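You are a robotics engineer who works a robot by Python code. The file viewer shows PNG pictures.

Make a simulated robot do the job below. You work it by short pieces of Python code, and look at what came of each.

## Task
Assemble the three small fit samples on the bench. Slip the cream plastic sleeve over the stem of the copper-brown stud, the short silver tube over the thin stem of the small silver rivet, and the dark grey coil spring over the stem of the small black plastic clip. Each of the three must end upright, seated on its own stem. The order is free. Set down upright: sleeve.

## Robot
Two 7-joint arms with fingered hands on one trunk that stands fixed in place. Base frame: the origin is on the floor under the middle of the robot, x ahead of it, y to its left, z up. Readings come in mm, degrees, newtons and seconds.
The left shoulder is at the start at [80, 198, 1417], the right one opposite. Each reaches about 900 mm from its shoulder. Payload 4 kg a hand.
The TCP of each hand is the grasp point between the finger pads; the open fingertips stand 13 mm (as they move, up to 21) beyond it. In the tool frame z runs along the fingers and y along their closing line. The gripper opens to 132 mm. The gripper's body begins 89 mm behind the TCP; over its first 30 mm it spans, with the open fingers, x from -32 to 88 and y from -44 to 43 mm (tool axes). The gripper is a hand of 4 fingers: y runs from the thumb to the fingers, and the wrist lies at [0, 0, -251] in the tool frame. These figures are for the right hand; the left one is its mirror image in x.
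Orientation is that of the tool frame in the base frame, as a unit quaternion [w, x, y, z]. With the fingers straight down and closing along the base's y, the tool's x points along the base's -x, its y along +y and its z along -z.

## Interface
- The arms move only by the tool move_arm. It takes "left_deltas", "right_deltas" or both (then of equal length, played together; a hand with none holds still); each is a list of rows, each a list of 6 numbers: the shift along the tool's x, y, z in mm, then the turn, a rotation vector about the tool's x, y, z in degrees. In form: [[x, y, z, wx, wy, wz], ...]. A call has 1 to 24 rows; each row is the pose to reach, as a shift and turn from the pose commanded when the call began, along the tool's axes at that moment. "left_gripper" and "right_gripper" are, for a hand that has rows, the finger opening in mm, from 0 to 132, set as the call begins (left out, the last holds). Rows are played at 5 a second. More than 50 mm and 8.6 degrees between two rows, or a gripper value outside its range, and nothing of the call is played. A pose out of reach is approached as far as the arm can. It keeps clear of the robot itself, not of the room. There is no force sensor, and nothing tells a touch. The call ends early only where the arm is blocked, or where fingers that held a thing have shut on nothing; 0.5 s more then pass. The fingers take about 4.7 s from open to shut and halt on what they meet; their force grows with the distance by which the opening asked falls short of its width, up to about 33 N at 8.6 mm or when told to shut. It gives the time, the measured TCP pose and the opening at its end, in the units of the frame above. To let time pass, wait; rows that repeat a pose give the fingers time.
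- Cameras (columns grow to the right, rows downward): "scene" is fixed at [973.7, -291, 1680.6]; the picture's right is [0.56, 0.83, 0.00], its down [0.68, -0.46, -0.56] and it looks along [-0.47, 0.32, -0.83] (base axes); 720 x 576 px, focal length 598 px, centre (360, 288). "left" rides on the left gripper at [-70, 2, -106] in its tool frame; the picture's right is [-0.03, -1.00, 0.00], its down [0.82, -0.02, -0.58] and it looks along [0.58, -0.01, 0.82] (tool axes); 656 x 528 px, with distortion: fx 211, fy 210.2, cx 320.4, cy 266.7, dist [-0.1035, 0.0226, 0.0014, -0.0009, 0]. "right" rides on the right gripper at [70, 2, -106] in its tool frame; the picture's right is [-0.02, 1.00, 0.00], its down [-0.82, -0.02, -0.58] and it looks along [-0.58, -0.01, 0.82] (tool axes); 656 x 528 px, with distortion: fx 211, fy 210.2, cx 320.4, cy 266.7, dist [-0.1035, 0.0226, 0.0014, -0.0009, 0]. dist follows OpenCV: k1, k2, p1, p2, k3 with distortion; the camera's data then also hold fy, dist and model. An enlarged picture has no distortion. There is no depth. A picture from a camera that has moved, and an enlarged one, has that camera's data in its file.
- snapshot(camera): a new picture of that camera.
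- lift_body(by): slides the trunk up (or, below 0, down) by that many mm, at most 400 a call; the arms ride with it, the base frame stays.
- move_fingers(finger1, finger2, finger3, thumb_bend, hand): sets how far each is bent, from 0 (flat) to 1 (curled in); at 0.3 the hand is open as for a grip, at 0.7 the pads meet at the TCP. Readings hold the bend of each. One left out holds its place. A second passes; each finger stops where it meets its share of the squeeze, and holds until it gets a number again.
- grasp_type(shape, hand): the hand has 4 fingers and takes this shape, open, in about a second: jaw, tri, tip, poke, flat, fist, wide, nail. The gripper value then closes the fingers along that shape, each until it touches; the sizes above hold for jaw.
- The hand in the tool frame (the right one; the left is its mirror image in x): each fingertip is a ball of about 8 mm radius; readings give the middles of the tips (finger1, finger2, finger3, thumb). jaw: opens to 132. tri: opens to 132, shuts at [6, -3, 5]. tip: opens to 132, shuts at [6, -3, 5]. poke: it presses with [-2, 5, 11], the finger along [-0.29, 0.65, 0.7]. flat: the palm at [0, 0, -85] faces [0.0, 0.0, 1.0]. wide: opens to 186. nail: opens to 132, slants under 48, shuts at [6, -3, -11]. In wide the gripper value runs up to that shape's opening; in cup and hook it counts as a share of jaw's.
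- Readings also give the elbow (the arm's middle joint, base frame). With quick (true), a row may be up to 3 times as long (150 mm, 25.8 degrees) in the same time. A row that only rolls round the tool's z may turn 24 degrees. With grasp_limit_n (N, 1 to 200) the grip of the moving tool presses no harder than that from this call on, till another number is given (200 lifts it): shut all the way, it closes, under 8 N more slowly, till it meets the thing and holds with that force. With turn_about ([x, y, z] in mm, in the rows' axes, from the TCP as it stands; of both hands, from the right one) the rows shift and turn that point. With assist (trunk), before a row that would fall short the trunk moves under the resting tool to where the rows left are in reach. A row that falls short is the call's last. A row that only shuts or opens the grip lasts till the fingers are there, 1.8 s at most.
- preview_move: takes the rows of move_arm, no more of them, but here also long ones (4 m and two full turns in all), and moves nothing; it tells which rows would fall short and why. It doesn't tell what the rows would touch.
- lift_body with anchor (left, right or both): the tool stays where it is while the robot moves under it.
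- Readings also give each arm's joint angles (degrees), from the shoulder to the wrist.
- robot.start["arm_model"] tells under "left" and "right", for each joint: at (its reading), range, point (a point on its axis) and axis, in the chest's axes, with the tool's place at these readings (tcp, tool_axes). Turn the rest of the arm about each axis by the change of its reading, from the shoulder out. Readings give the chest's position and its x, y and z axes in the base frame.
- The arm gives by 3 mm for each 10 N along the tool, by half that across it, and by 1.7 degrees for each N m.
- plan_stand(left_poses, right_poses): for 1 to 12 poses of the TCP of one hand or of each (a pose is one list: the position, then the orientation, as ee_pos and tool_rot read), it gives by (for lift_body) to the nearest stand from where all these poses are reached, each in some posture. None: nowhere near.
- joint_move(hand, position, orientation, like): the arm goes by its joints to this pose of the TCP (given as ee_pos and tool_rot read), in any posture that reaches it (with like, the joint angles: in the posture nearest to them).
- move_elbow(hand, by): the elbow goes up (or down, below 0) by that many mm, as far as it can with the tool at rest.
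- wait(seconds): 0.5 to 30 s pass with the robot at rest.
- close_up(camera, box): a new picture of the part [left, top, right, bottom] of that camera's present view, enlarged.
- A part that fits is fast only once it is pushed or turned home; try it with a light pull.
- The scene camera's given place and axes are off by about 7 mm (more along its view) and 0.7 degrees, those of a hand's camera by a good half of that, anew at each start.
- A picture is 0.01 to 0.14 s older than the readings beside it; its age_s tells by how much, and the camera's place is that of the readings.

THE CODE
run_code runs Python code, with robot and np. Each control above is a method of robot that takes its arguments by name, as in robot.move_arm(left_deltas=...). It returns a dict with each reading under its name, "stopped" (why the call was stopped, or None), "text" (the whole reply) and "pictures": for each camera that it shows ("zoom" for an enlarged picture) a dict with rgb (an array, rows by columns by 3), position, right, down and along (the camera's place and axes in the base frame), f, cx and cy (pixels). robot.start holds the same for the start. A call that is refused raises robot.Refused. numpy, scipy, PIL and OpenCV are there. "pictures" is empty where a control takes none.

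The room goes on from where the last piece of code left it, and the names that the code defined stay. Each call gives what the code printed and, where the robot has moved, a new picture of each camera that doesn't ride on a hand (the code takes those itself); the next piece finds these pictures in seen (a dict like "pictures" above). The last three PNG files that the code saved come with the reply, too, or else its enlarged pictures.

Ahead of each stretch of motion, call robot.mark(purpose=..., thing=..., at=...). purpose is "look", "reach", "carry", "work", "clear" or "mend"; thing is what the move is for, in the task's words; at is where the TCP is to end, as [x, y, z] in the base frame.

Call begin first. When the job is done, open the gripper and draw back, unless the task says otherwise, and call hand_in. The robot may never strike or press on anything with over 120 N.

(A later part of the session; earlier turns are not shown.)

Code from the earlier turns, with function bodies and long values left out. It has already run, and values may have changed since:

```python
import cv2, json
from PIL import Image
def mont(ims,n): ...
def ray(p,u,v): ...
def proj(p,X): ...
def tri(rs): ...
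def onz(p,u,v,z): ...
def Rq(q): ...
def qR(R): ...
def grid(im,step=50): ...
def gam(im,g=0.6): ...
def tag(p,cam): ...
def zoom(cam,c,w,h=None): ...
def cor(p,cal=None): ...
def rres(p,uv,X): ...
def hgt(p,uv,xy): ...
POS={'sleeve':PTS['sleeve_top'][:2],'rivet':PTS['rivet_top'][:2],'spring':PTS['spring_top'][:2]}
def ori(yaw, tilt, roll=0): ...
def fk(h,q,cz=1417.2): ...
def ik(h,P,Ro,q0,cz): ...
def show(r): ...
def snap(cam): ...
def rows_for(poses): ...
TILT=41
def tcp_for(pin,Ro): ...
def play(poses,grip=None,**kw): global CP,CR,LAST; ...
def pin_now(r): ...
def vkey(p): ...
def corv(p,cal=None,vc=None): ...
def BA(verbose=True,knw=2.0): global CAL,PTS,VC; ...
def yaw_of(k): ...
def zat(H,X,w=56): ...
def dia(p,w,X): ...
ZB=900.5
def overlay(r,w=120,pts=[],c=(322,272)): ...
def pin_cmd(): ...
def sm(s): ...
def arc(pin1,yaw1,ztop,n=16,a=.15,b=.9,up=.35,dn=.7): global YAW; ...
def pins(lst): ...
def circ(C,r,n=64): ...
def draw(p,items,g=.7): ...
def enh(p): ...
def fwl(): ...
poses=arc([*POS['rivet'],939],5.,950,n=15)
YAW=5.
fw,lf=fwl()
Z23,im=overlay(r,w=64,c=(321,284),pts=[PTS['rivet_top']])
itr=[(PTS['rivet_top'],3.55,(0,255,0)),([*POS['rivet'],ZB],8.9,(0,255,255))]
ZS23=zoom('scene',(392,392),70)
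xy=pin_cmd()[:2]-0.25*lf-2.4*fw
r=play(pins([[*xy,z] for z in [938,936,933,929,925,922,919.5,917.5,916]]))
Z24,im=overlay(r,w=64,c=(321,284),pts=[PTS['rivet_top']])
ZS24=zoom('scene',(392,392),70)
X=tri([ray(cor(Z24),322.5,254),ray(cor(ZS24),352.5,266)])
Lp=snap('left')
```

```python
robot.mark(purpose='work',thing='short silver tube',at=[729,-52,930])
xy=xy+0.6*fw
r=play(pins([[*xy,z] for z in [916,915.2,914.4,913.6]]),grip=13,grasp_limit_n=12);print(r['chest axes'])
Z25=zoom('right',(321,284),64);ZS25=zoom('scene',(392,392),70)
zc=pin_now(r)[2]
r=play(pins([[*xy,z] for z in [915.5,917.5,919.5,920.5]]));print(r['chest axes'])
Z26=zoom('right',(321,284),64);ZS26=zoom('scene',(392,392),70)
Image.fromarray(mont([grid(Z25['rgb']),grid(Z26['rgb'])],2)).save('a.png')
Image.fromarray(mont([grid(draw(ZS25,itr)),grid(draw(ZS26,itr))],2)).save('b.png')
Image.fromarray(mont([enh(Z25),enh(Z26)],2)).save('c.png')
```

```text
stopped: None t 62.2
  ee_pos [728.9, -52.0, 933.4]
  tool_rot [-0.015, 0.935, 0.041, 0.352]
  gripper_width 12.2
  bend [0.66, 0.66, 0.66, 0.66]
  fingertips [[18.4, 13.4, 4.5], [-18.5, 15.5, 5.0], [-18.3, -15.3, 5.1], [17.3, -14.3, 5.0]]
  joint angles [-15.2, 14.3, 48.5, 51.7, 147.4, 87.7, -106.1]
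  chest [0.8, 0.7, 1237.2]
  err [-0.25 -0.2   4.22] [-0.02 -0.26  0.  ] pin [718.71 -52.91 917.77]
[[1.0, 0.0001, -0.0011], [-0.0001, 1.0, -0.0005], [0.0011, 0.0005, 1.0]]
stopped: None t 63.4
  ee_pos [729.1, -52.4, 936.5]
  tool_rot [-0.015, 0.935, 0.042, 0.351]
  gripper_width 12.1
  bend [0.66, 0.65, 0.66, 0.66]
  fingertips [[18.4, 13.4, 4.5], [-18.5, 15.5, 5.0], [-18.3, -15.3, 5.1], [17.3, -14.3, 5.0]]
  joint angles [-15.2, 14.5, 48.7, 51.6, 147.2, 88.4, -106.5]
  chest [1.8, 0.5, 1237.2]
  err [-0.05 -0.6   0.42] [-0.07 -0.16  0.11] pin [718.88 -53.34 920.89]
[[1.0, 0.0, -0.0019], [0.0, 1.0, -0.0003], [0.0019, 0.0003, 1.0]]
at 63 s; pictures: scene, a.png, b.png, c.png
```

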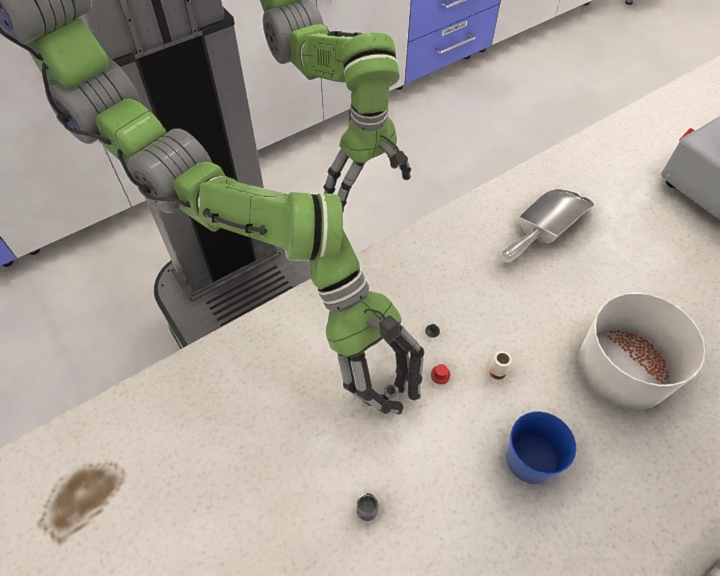

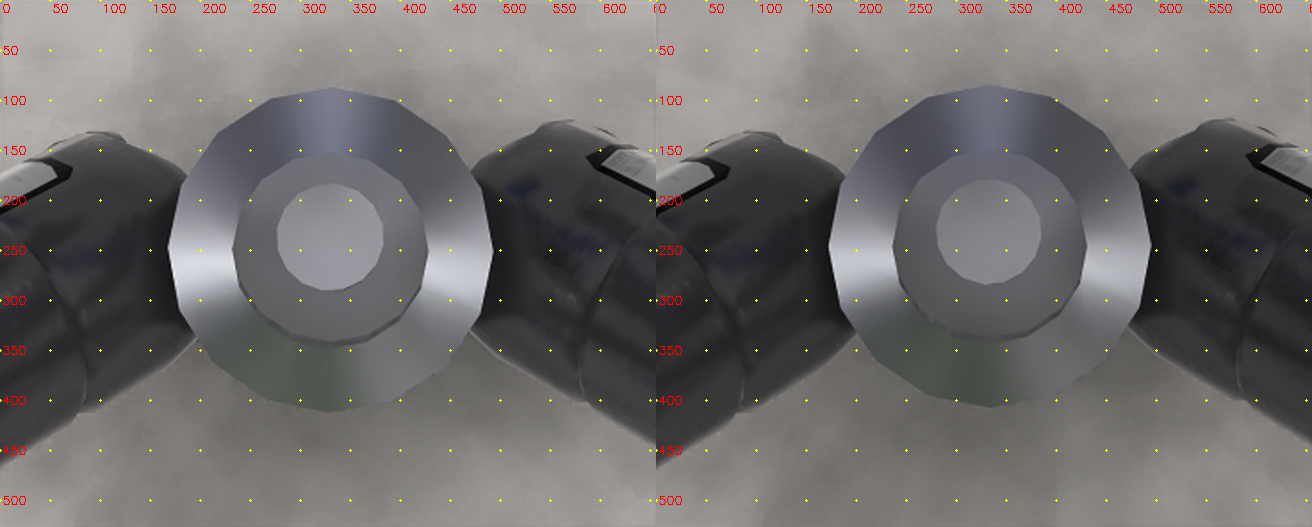

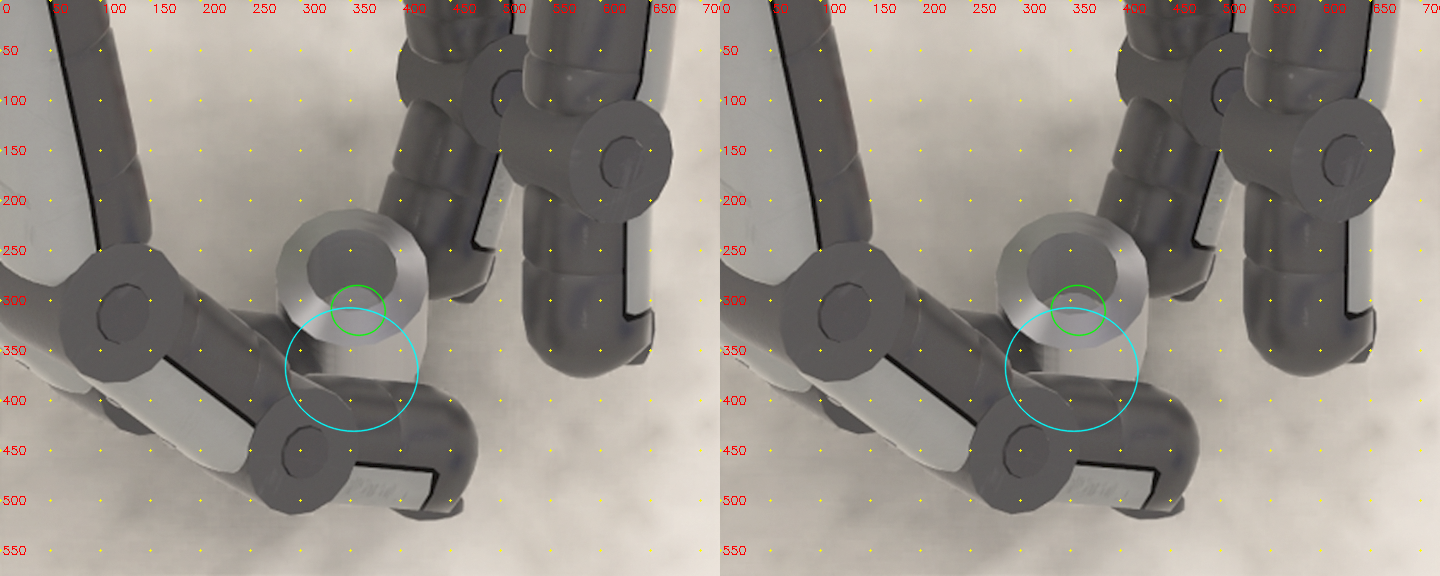

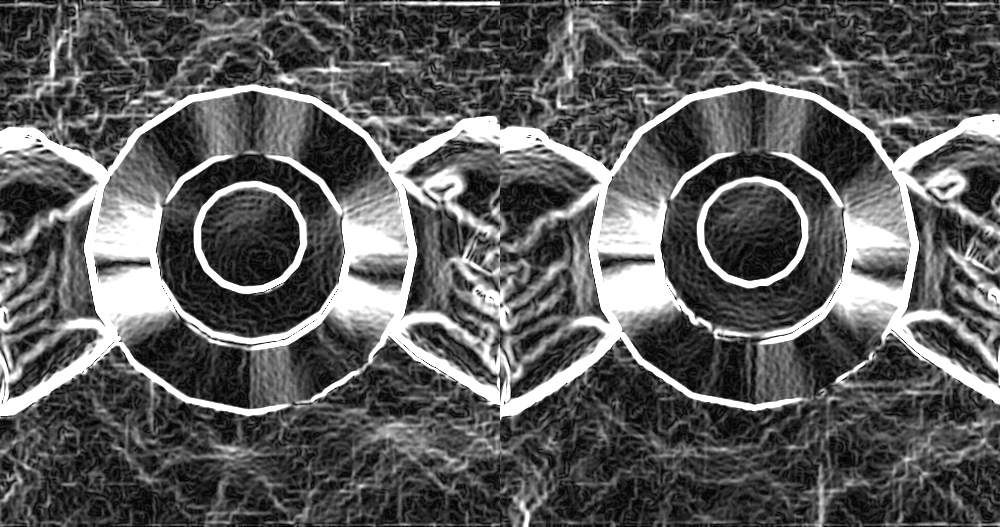

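```python
def bgmove(A,B):
    def pre(p):
        g=p['rgb'].astype(np.float32).mean(2);return cv2.GaussianBlur(g,(0,0),3)/cv2.GaussianBlur(g,(0,0),14)
    a,b=pre(A),pre(B)
    m=np.zeros(a.shape,np.uint8);m[:75]=1;m[445:]=1;m[40:75,220:440]=0
    best=[]
    for s in np.arange(0.95,1.051,0.004):
        for dx in range(-24,25,2):
            for dy in range(-24,25,2):
                M=np.float32([[s,0,(328-328*s+dx)/2],[0,s,(264-264*s+dy)/2]])
                w=cv2.warpAffine(a[::2,::2],M,(328,264),borderValue=1)
                u=(w-1)[m[::2,::2]>0];v=(b[::2,::2]-1)[m[::2,::2]>0]
                best.append((u@v/np.linalg.norm(u)/np.linalg.norm(v),s,dx,dy))
    return max(best)
print(bgmove(Z24,Z25),bgmove(Z25,Z26))
```

```text
(np.float32(0.92150074), np.float64(1.018), 6, 0) (np.float32(0.8741891), np.float64(1.002), 0, 2)
at 63 s; pictures: none, as the robot has not moved
```

```python
r=play(pins([[*xy,z] for z in [922,923.5]]));print(r['chest axes'])
Z27=zoom('right',(321,284),64);ZS27=zoom('scene',(392,392),70)
Image.fromarray(mont([grid(Z26['rgb']),grid(Z27['rgb'])],2)).save('a.png')
Image.fromarray(mont([grid(draw(ZS26,itr)),grid(draw(ZS27,itr))],2)).save('b.png')
Image.fromarray(mont([enh(Z26),enh(Z27)],2)).save('c.png')
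print(bgmove(Z26,Z27))
```

```text
stopped: None t 64.2
  ee_pos [727.5, -50.7, 939.8]
  tool_rot [-0.015, 0.935, 0.042, 0.351]
  gripper_width 12.3
  bend [0.66, 0.66, 0.66, 0.66]
  fingertips [[18.4, 13.4, 4.5], [-18.7, 15.0, 5.2], [-18.3, -15.3, 5.1], [17.3, -14.3, 5.0]]
  joint angles [-15.3, 14.6, 49.1, 51.6, 146.8, 89.0, -106.7]
  chest [1.7, 0.6, 1237.2]
  err [-1.65  1.1   0.72] [-0.07 -0.16  0.11] pin [717.28 -51.64 924.19]
[[1.0, 0.0, -0.0019], [0.0, 1.0, -0.0004], [0.0019, 0.0004, 1.0]]
(np.float32(0.8256777), np.float64(0.994), -2, 0)
at 64 s; pictures: scene, a.png, b.png, c.png
```

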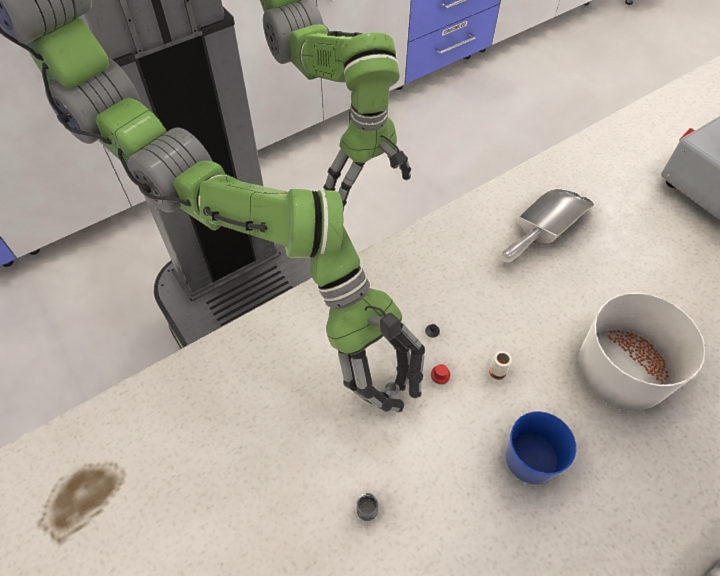

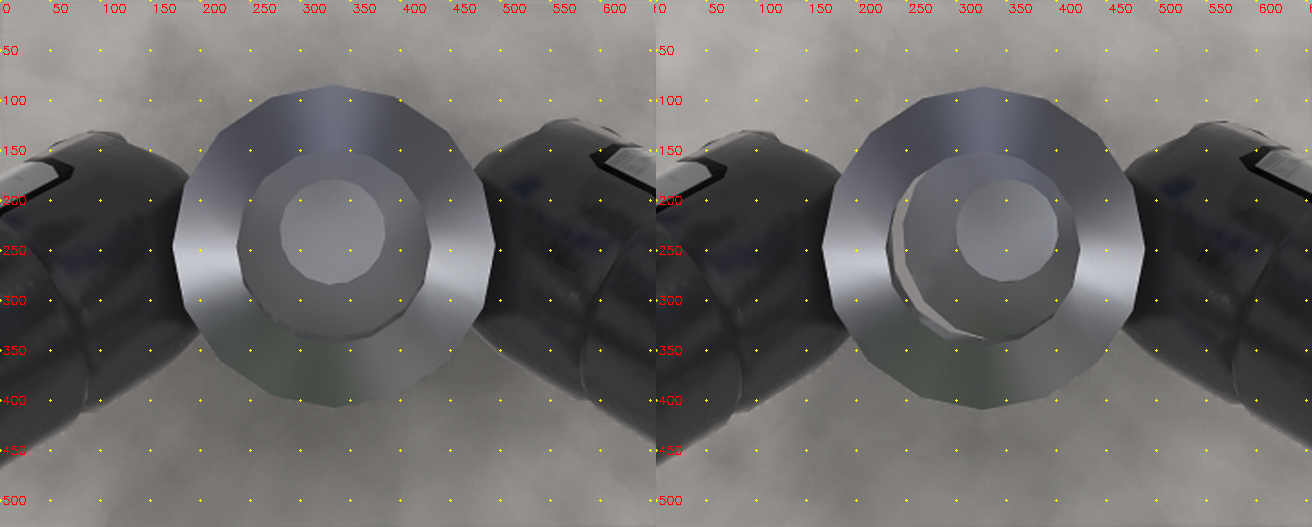

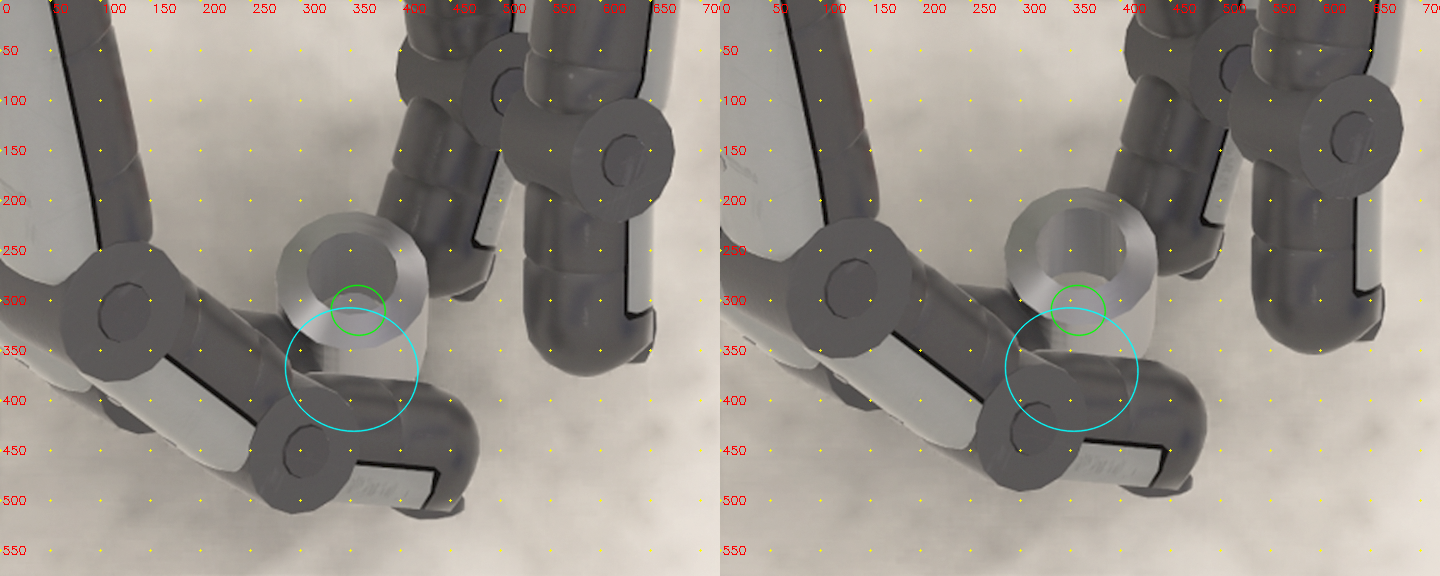

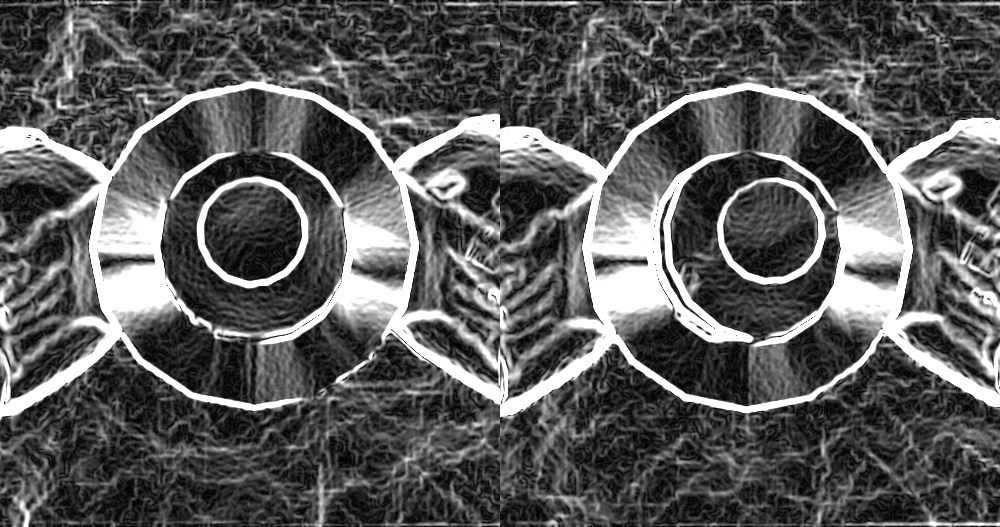

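```python
robot.mark(purpose='mend',thing='short silver tube',at=[729,-52,930])
xyn=xy+0.6*fw-1.0*lf
poses=[]
for s,z in [(0,926),(0.1,930),(.4,934),(.8,937),(1,938)]:
    Ro=ori(YAW,TILT-2.3*s,180);poses.append((tcp_for([*(xy+(xyn-xy)*s),z],Ro),Ro))
r=play(poses);xy=xyn
Z28,im=overlay(r,w=64,c=(321,284),pts=[PTS['rivet_top'],cor(snap('right'))['position']-[0,0,100]]);Image.fromarray(im).save('a.png')
ZS28=zoom('scene',(392,392),70)
Image.fromarray(grid(draw(ZS28,itr))).save('b.png');print(r['chest axes'])
Image.fromarray(enh(Z28)).save('c.png')
```

```text
stopped: None t 65.8
  ee_pos [730.7, -53.3, 952.9]
  tool_rot [-0.016, 0.943, 0.042, 0.33]
  gripper_width 12.5
  bend [0.66, 0.66, 0.66, 0.66]
  fingertips [[18.4, 13.4, 4.5], [-18.7, 15.0, 5.2], [-18.3, -15.3, 5.1], [17.3, -14.3, 5.0]]
  joint angles [-14.8, 16.9, 52.0, 46.9, 146.2, 92.6, -108.7]
  chest [3.9, 0.3, 1236.8]
  err [ 0.25 -0.61 -0.26] [0.13 0.13 0.15] pin [719.79 -54.25 937.77]
[[1.0, 0.0, -0.002], [0.0, 1.0, -0.0004], [0.002, 0.0004, 1.0]]
at 66 s; pictures: scene, a.png, b.png, c.png
```

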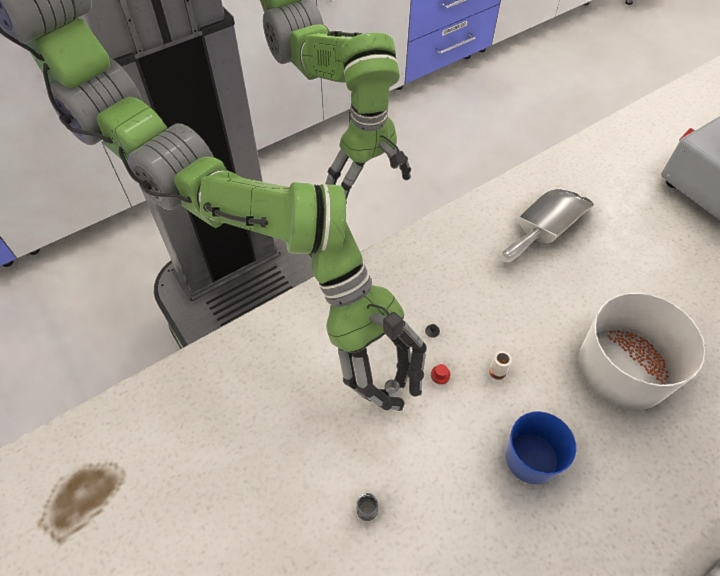

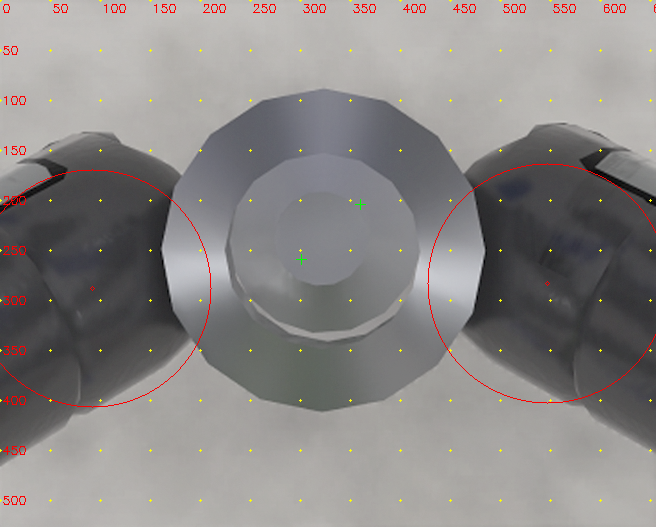

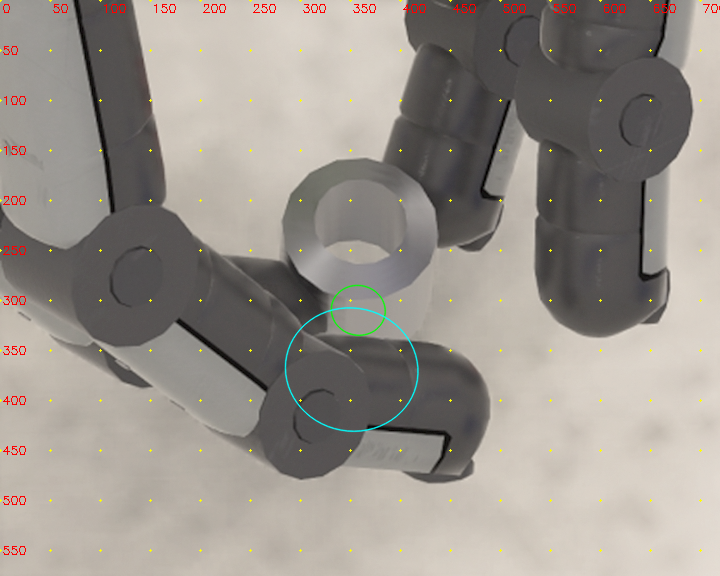

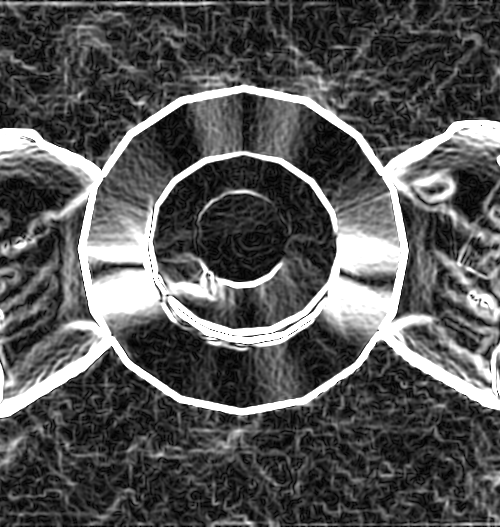

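```python
robot.mark(purpose='work',thing='short silver tube',at=[730,-52,929])
xy=xy+0.3*lf
r=play(pins([[*xy,z] for z in [936,932,927.5,923.5,920.5,918,915.5,913.5]]));print(r['chest axes'])
Z29=zoom('right',(321,284),64);ZS29=zoom('scene',(392,392),70)
r=play(pins([[*xy,z] for z in [916,919,921.5,922.7]]));print(r['chest axes'])
Z30=zoom('right',(321,284),64);ZS30=zoom('scene',(392,392),70)
Image.fromarray(mont([grid(Z29['rgb']),grid(Z30['rgb'])],2)).save('a.png')
Image.fromarray(mont([grid(draw(ZS29,itr)),grid(draw(ZS30,itr))],2)).save('b.png')
Image.fromarray(mont([enh(Z29),enh(Z30)],2)).save('c.png')
```

```text
stopped: None t 67.6
  ee_pos [728.7, -52.5, 933.1]
  tool_rot [-0.015, 0.942, 0.042, 0.334]
  gripper_width 12.5
  bend [0.66, 0.66, 0.66, 0.66]
  fingertips [[18.4, 13.4, 4.5], [-18.7, 15.0, 5.2], [-18.3, -15.3, 5.1], [17.3, -14.3, 5.0]]
  joint angles [-14.9, 15.9, 50.1, 47.5, 147.4, 89.2, -106.9]
  chest [1.1, -0.5, 1238.2]
  err [-1.72 -0.1   4.44] [ 0.04 -0.34  0.11] pin [717.91 -53.46 917.88]
[[1.0, 0.0, -0.0012], [0.0, 1.0, -0.0004], [0.0012, 0.0004, 1.0]]
stopped: None t 69.0
  ee_pos [732.7, -51.3, 936.8]
  tool_rot [-0.015, 0.943, 0.042, 0.331]
  gripper_width 12.1
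  bend [0.66, 0.66, 0.66, 0.66]
  fingertips [[18.4, 13.4, 4.5], [-17.8, 16.1, 6.9], [-18.3, -13.6, 5.3], [17.3, -14.3, 5.0]]
  joint angles [-14.9, 16.4, 50.5, 47.2, 147.0, 90.3, -107.4]
  chest [2.9, 1.1, 1238.3]
  err [ 2.28  1.1  -1.06] [0.03 0.02 0.11] pin [721.82 -52.27 921.65]
[[1.0, 0.0, -0.002], [0.0, 1.0, -0.0004], [0.002, 0.0004, 1.0]]
at 69 s; pictures: scene, a.png, b.png, c.png
```

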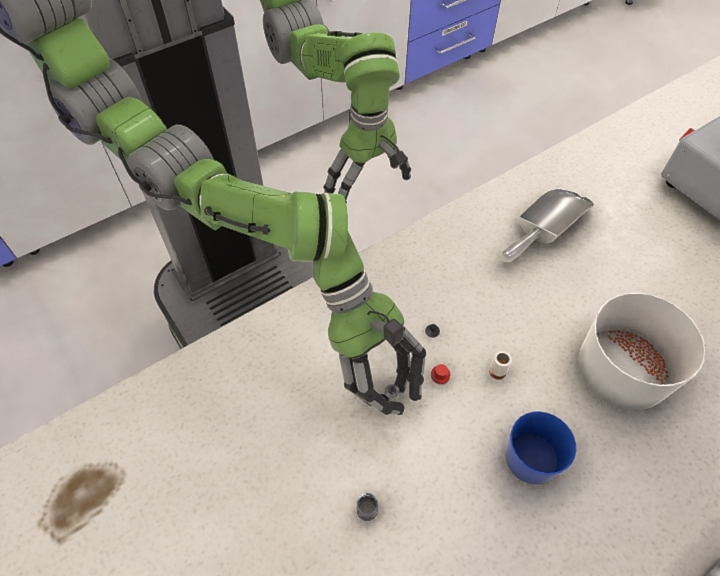

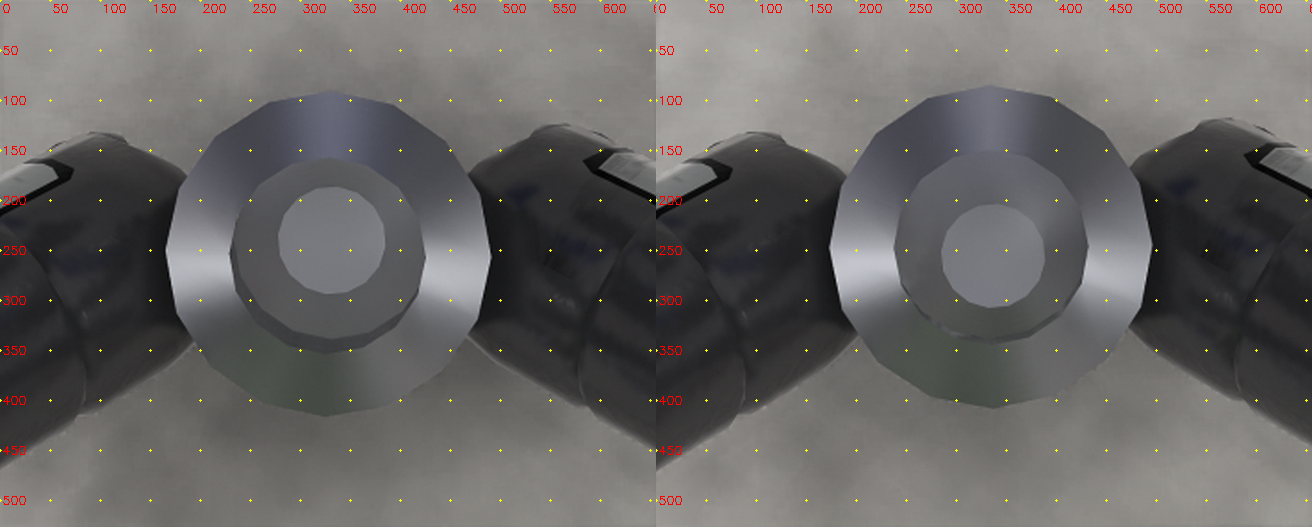

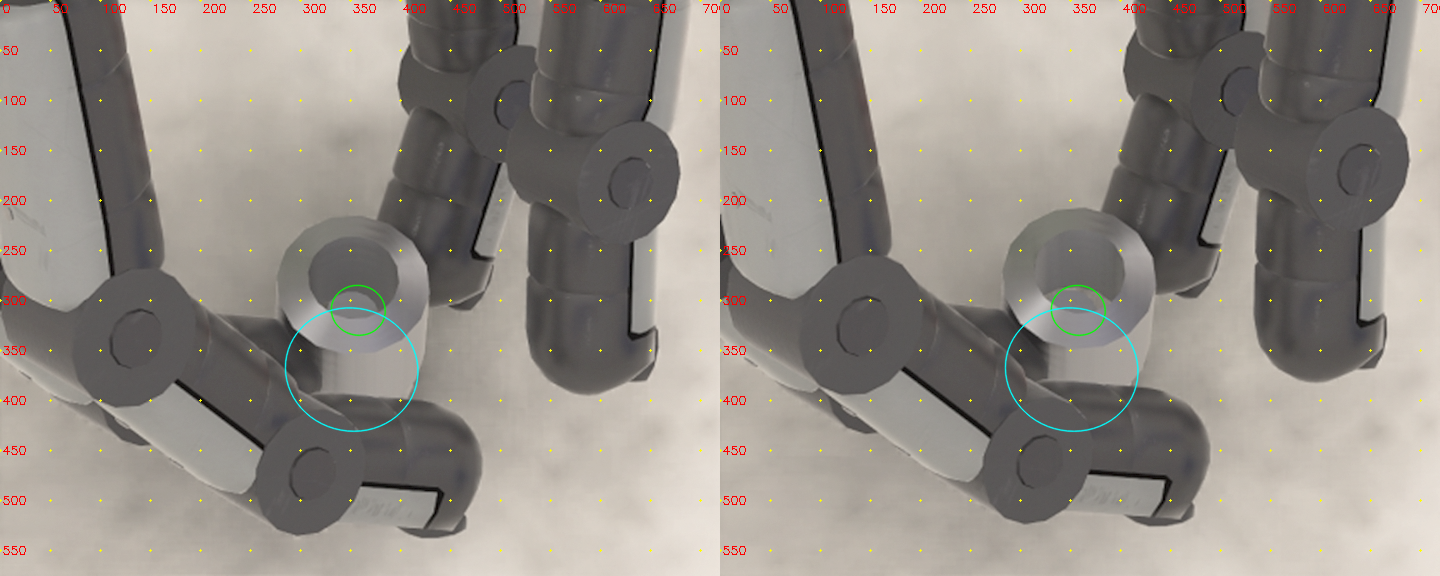

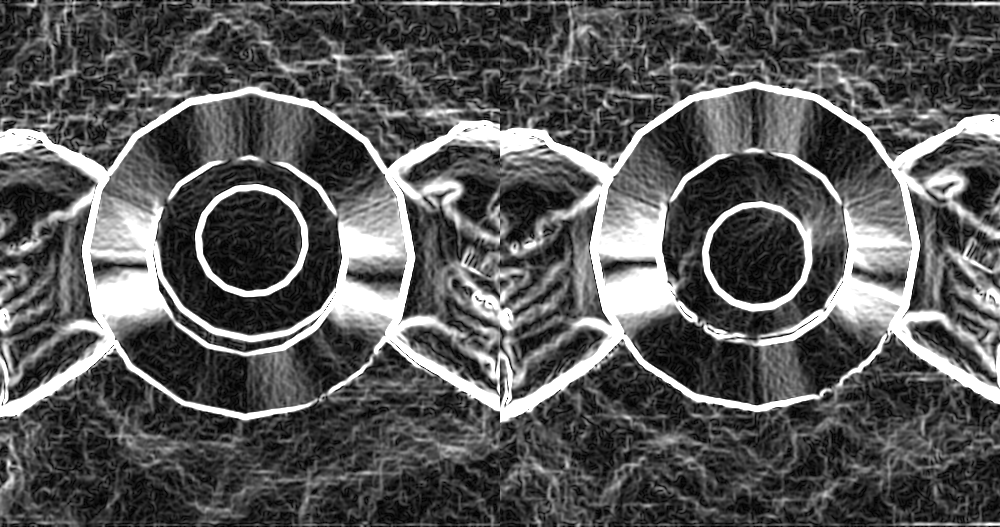

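```python
robot.mark(purpose='carry',thing='short silver tube',at=[730,-52,932])
xy=xy-0.7*fw
r=play(pins([[*xy,z] for z in [921.5,920,918.5,917.5]]));print(r['chest axes'])
Z31=zoom('right',(321,284),64);ZS31=zoom('scene',(392,392),70)
Image.fromarray(grid(Z31['rgb'])).save('a.png')
Image.fromarray(grid(draw(ZS31,itr))).save('b.png')
Image.fromarray(enh(Z31)).save('c.png')
```

```text
stopped: None t 70.1
  ee_pos [730.0, -51.6, 933.9]
  tool_rot [-0.016, 0.942, 0.042, 0.332]
  gripper_width 12.2
  bend [0.66, 0.66, 0.66, 0.66]
  fingertips [[18.4, 13.4, 4.5], [-17.8, 15.2, 4.9], [-18.3, -13.6, 5.3], [17.3, -14.3, 5.0]]
  joint angles [-14.9, 15.8, 50.3, 47.6, 147.3, 89.7, -107.2]
  chest [2.7, 1.0, 1238.3]
  err [0.28 0.86 1.24] [ 0.14 -0.12  0.15] pin [719.16 -52.54 918.72]
[[1.0, 0.0, -0.0018], [0.0, 1.0, -0.0004], [0.0018, 0.0004, 1.0]]
at 70 s; pictures: scene, a.png, b.png, c.png
```

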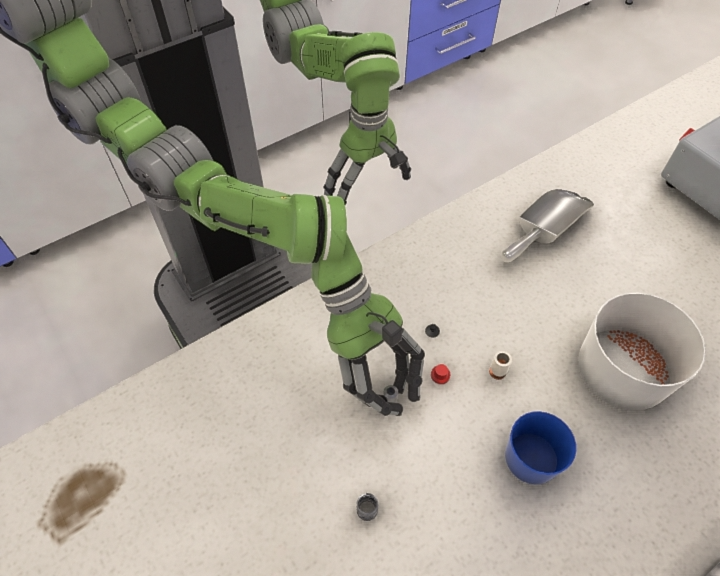

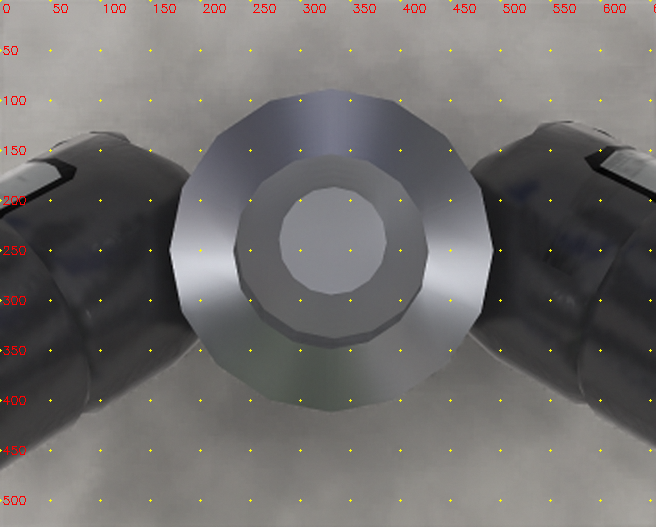

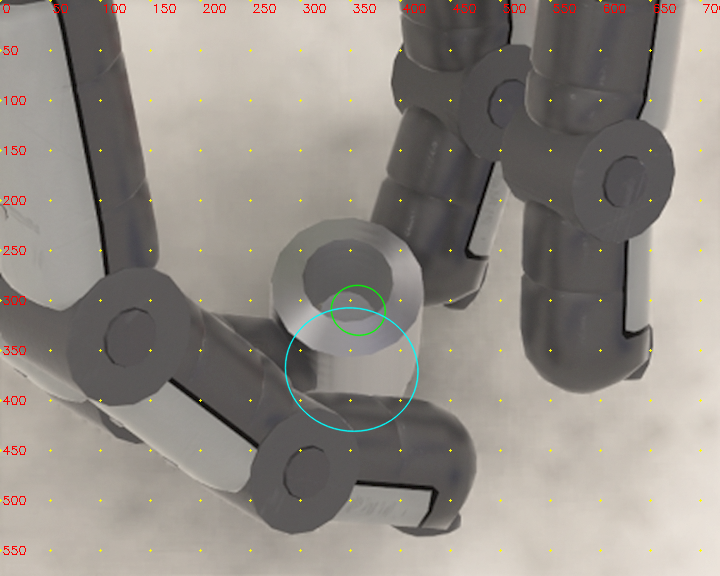

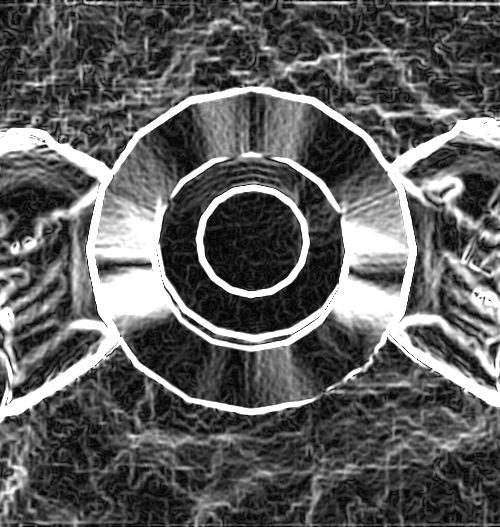

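```python
robot.mark(purpose='clear',thing='short silver tube',at=[730,-52,975])
r=play(pins([pin_cmd()]),grip=42)
Z32=zoom('right',(321,284),64);ZS32=zoom('scene',(392,392),70)
Image.fromarray(grid(Z32['rgb'])).save('a.png')
Image.fromarray(mont([ZS32['rgb'],grid(draw(ZS32,itr))],2)).save('b.png')
Image.fromarray(enh(Z32)).save('c.png')
```

```text
stopped: None t 71.1
  ee_pos [729.9, -51.6, 933.4]
  tool_rot [-0.015, 0.943, 0.042, 0.331]
  gripper_width 41.3
  bend [0.57, 0.58, 0.58, 0.58]
  fingertips [[18.2, 29.0, 5.1], [-17.9, 27.8, 5.0], [-18.0, -27.8, 5.2], [17.8, -29.6, 5.7]]
  joint angles [-14.9, 15.8, 50.3, 47.6, 147.3, 89.7, -107.1]
  chest [2.8, 1.0, 1238.3]
  err [0.18 0.86 0.74] [0.03 0.02 0.11] pin [719.02 -52.57 918.25]
at 71 s; pictures: scene, a.png, b.png, c.png
```

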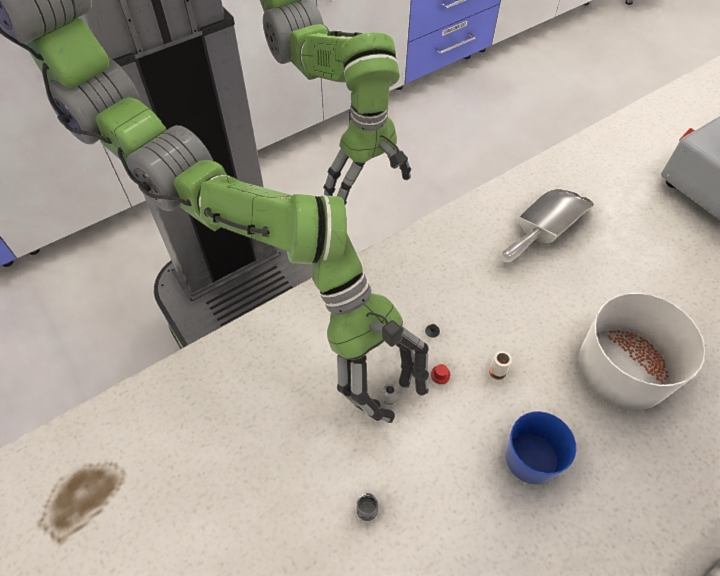

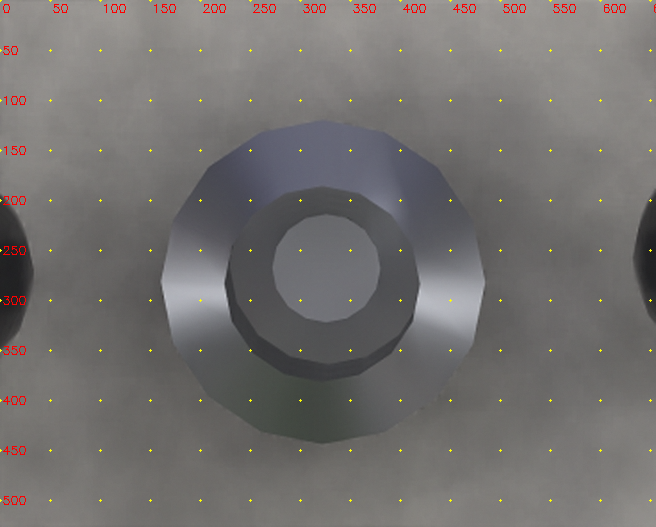

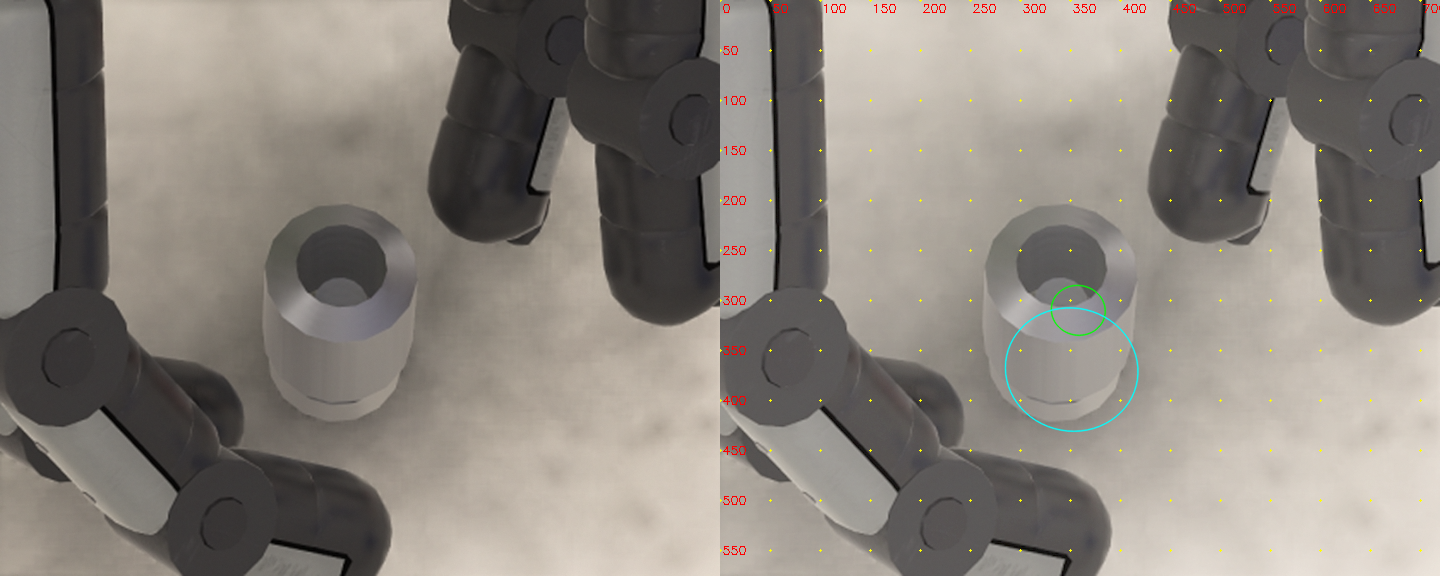

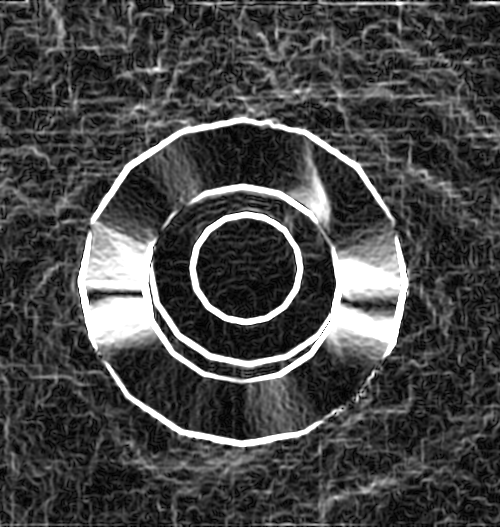

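```python
def arc(pin1,yaw1,ztop,n=16,a=.15,b=.9,up=.35,dn=.7,t0=None):
    t0=TILT if t0 is None else t0
    p0=pin_cmd();p1=np.array(pin1,float);out=[]
    for s in np.linspace(0,1,n+1)[1:]:
        h=sm((s-a)/(b-a))
        z=p0[2]+(ztop-p0[2])*sm(s/up)+(p1[2]-ztop)*sm((s-dn)/(1-dn))
        Ro=ori(YAW+(yaw1-YAW)*h,t0+(TILT-t0)*h,180)
        out.append((tcp_for([*(p0+(p1-p0)*h)[:2],z],Ro),Ro))
    return out
poses=arc([*POS['spring'],948],3.,963,n=14,a=.25,b=.92,up=.35,dn=.72,t0=TILT-2.3)
print(robot.preview_move(right_deltas=rows_for(poses))['text'])
robot.mark(purpose='reach',thing='dark grey coil spring',at=[833,-164,936])
r=play(poses);YAW=3.;fw,lf=fwl()
Z33,im=overlay(r,w=90,c=(321,284),pts=[PTS['spring_top'],cor(snap('right'))['position']-[0,0,100]]);Image.fromarray(im).save('a.png')
Image.fromarray(mont([zoom('scene',(392,392),70)['rgb'],zoom('scene',(367,500),100)['rgb']],2)).save('b.png')
H=snap('right');Image.fromarray(mont([H['rgb'],zat(H,[*POS['rivet'],915],80)['rgb'][np.r_[0:527,526]]],2)).save('c.png')
```

```text
every row is in reach
right fingertips at the last pose, as now bent (base frame): [[851.0, -191.0, 972.0], [824.0, -192.0, 949.0], [821.0, -136.0, 949.0], [849.0, -133.0, 972.0]]
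stopped: None t 74.3
  ee_pos [832.1, -164.8, 964.6]
  tool_rot [-0.009, 0.936, 0.024, 0.351]
  gripper_width 41.3
  bend [0.57, 0.58, 0.57, 0.58]
  fingertips [[18.2, 29.0, 5.1], [-18.9, 29.1, 4.6], [-18.0, -29.1, 5.0], [17.8, -29.6, 5.7]]
  joint angles [-2.3, 41.3, 33.2, 32.2, 158.7, 77.3, -112.5]
  chest [3.3, 0.7, 1238.3]
  err [-0.83 -1.1   1.02] [ 0.01 -0.11 -0.06] pin [ 821.84 -165.33  949.  ]
at 74 s; pictures: scene, a.png, b.png, c.png
```

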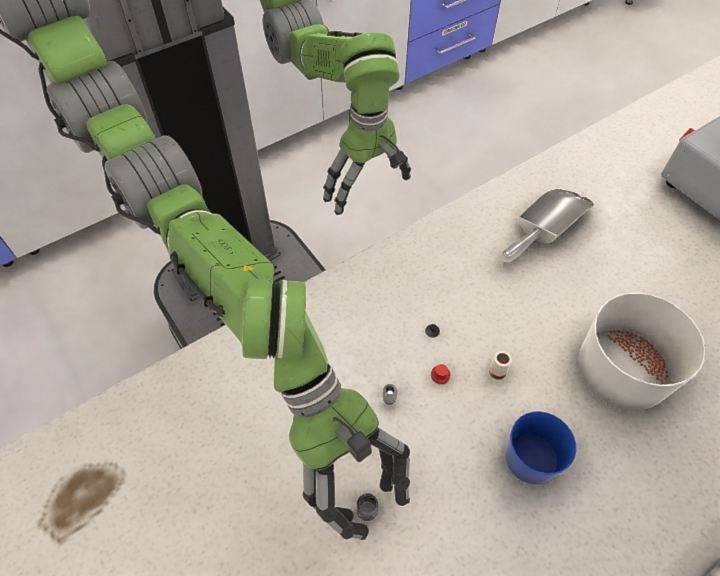

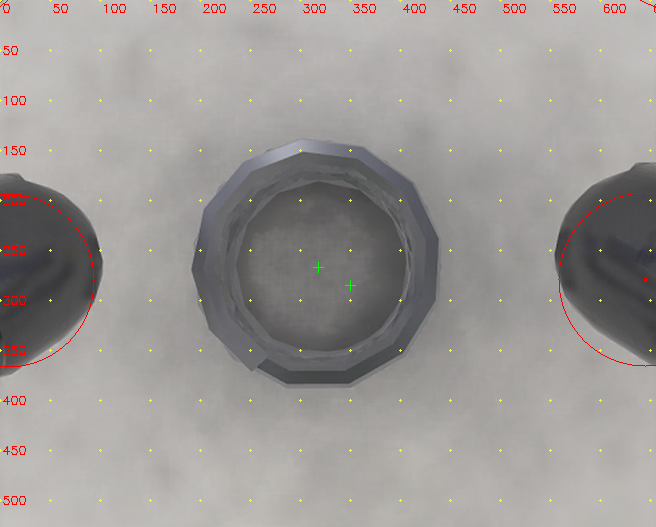

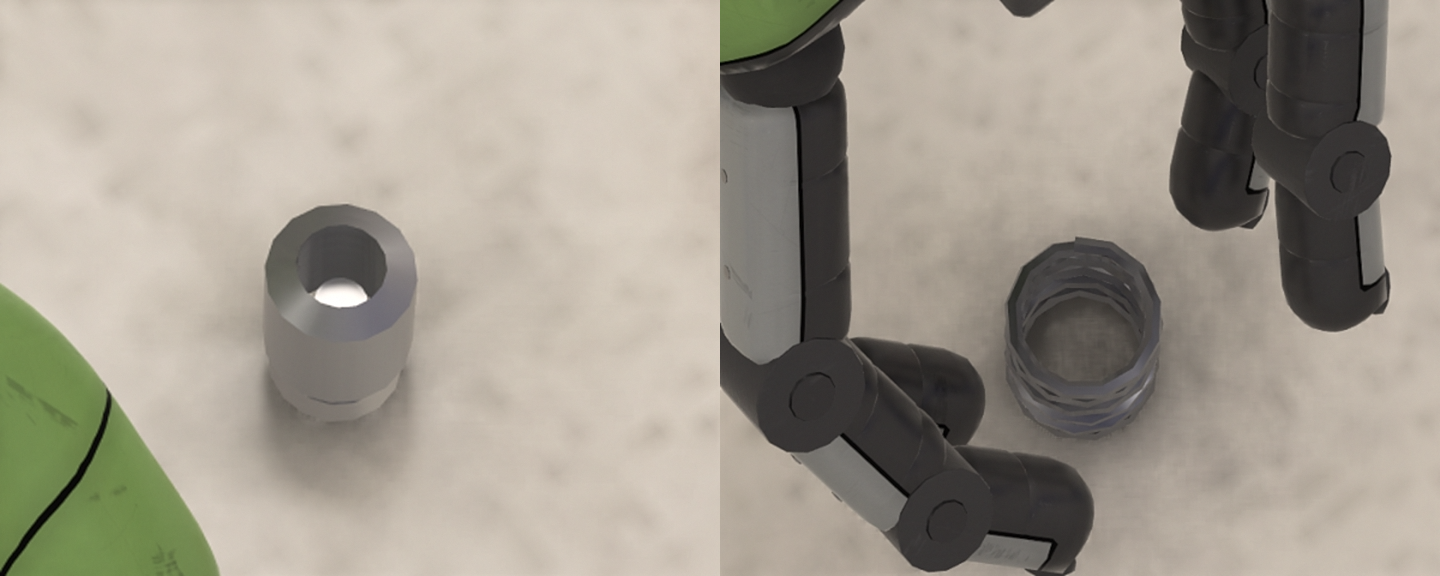

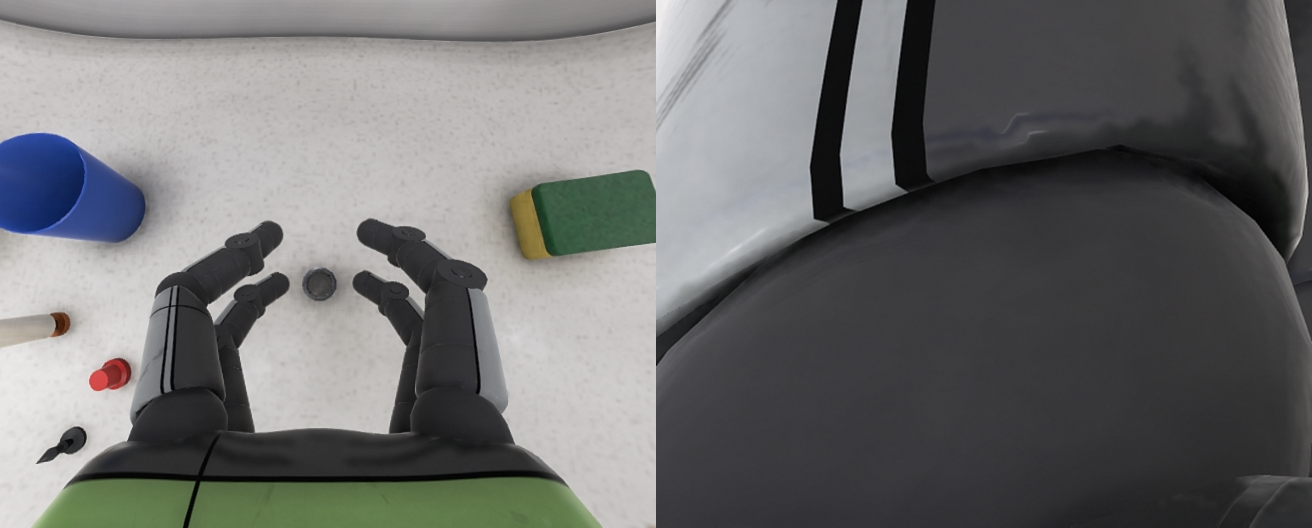

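```python
xy=pin_cmd()[:2]+1.3*lf
r=play(pins([[*xy,z] for z in [944,937,929,923.5,921,920.5]]))
Z34,im=overlay(r,w=90,c=(321,284),pts=[PTS['spring_top'],cor(snap('right'))['position']-[0,0,100]]);Image.fromarray(im).save('a.png')
```

```text
stopped: None t 75.8
  ee_pos [832.9, -161.5, 936.9]
  tool_rot [-0.009, 0.936, 0.024, 0.351]
  gripper_width 41.3
  bend [0.57, 0.58, 0.57, 0.58]
  fingertips [[18.2, 29.0, 5.1], [-18.9, 29.1, 4.6], [-18.0, -29.1, 5.0], [17.8, -29.6, 5.7]]
  joint angles [-2.6, 40.8, 30.6, 32.2, 159.8, 73.3, -110.8]
  chest [3.3, 0.7, 1238.3]
  err [0.04 0.9  0.82] [ 0.01 -0.11 -0.06] pin [ 822.64 -162.03  921.3 ]
at 76 s; pictures: scene, a.png
```

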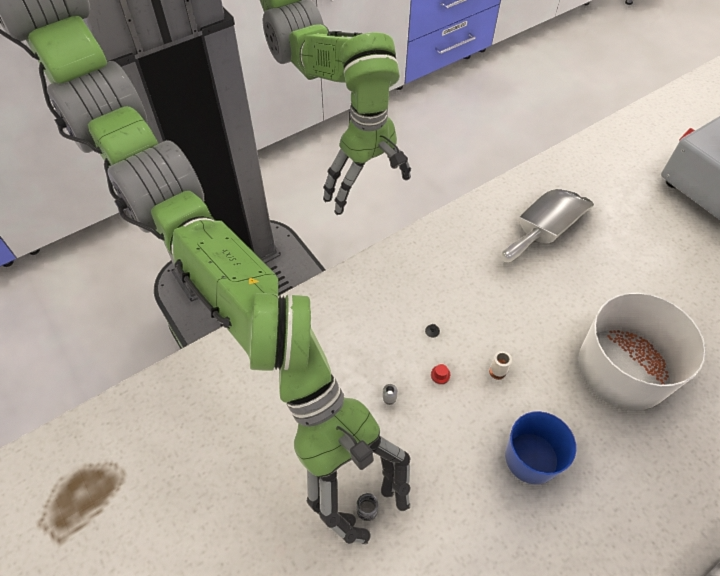

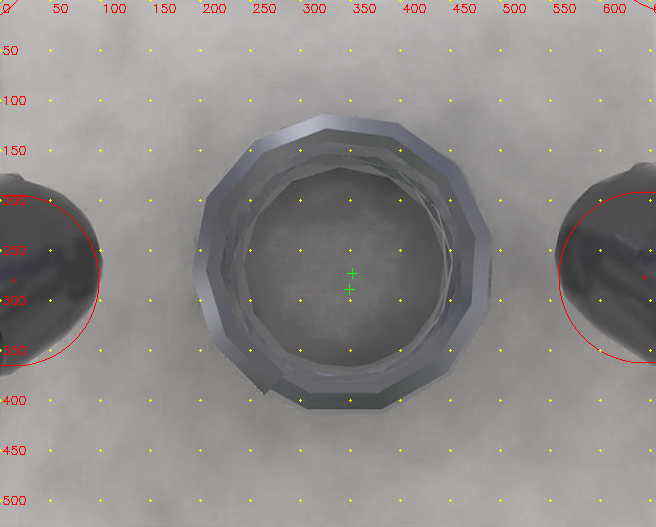

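```python
xy=pin_cmd()[:2]-0.8*lf
r=play(pins([[*xy,920.5]]*2),grip=19,grasp_limit_n=7)
Z35,im=overlay(r,w=64,c=(321,284),pts=[PTS['spring_top'],cor(snap('right'))['position']-[0,0,100]]);Image.fromarray(im).save('a.png')
Image.fromarray(zoom('scene',(367,500),100)['rgb']).save('b.png')
```

```text
stopped: None t 77.5
  ee_pos [832.8, -161.6, 937.4]
  tool_rot [-0.008, 0.936, 0.023, 0.351]
  gripper_width 18.9
  bend [0.64, 0.63, 0.63, 0.64]
  fingertips [[18.4, 17.4, 5.1], [-17.8, 19.2, 6.0], [-17.7, -19.0, 6.4], [18.9, -17.7, 5.4]]
  joint angles [-2.6, 40.8, 30.6, 32.2, 159.8, 73.4, -110.8]
  chest [3.1, 0.7, 1238.3]
  err [-0.1   1.6   1.32] [-0.06 -0.11 -0.21] pin [ 822.54 -162.12  921.8 ]
at 77 s; pictures: scene, a.png, b.png
```

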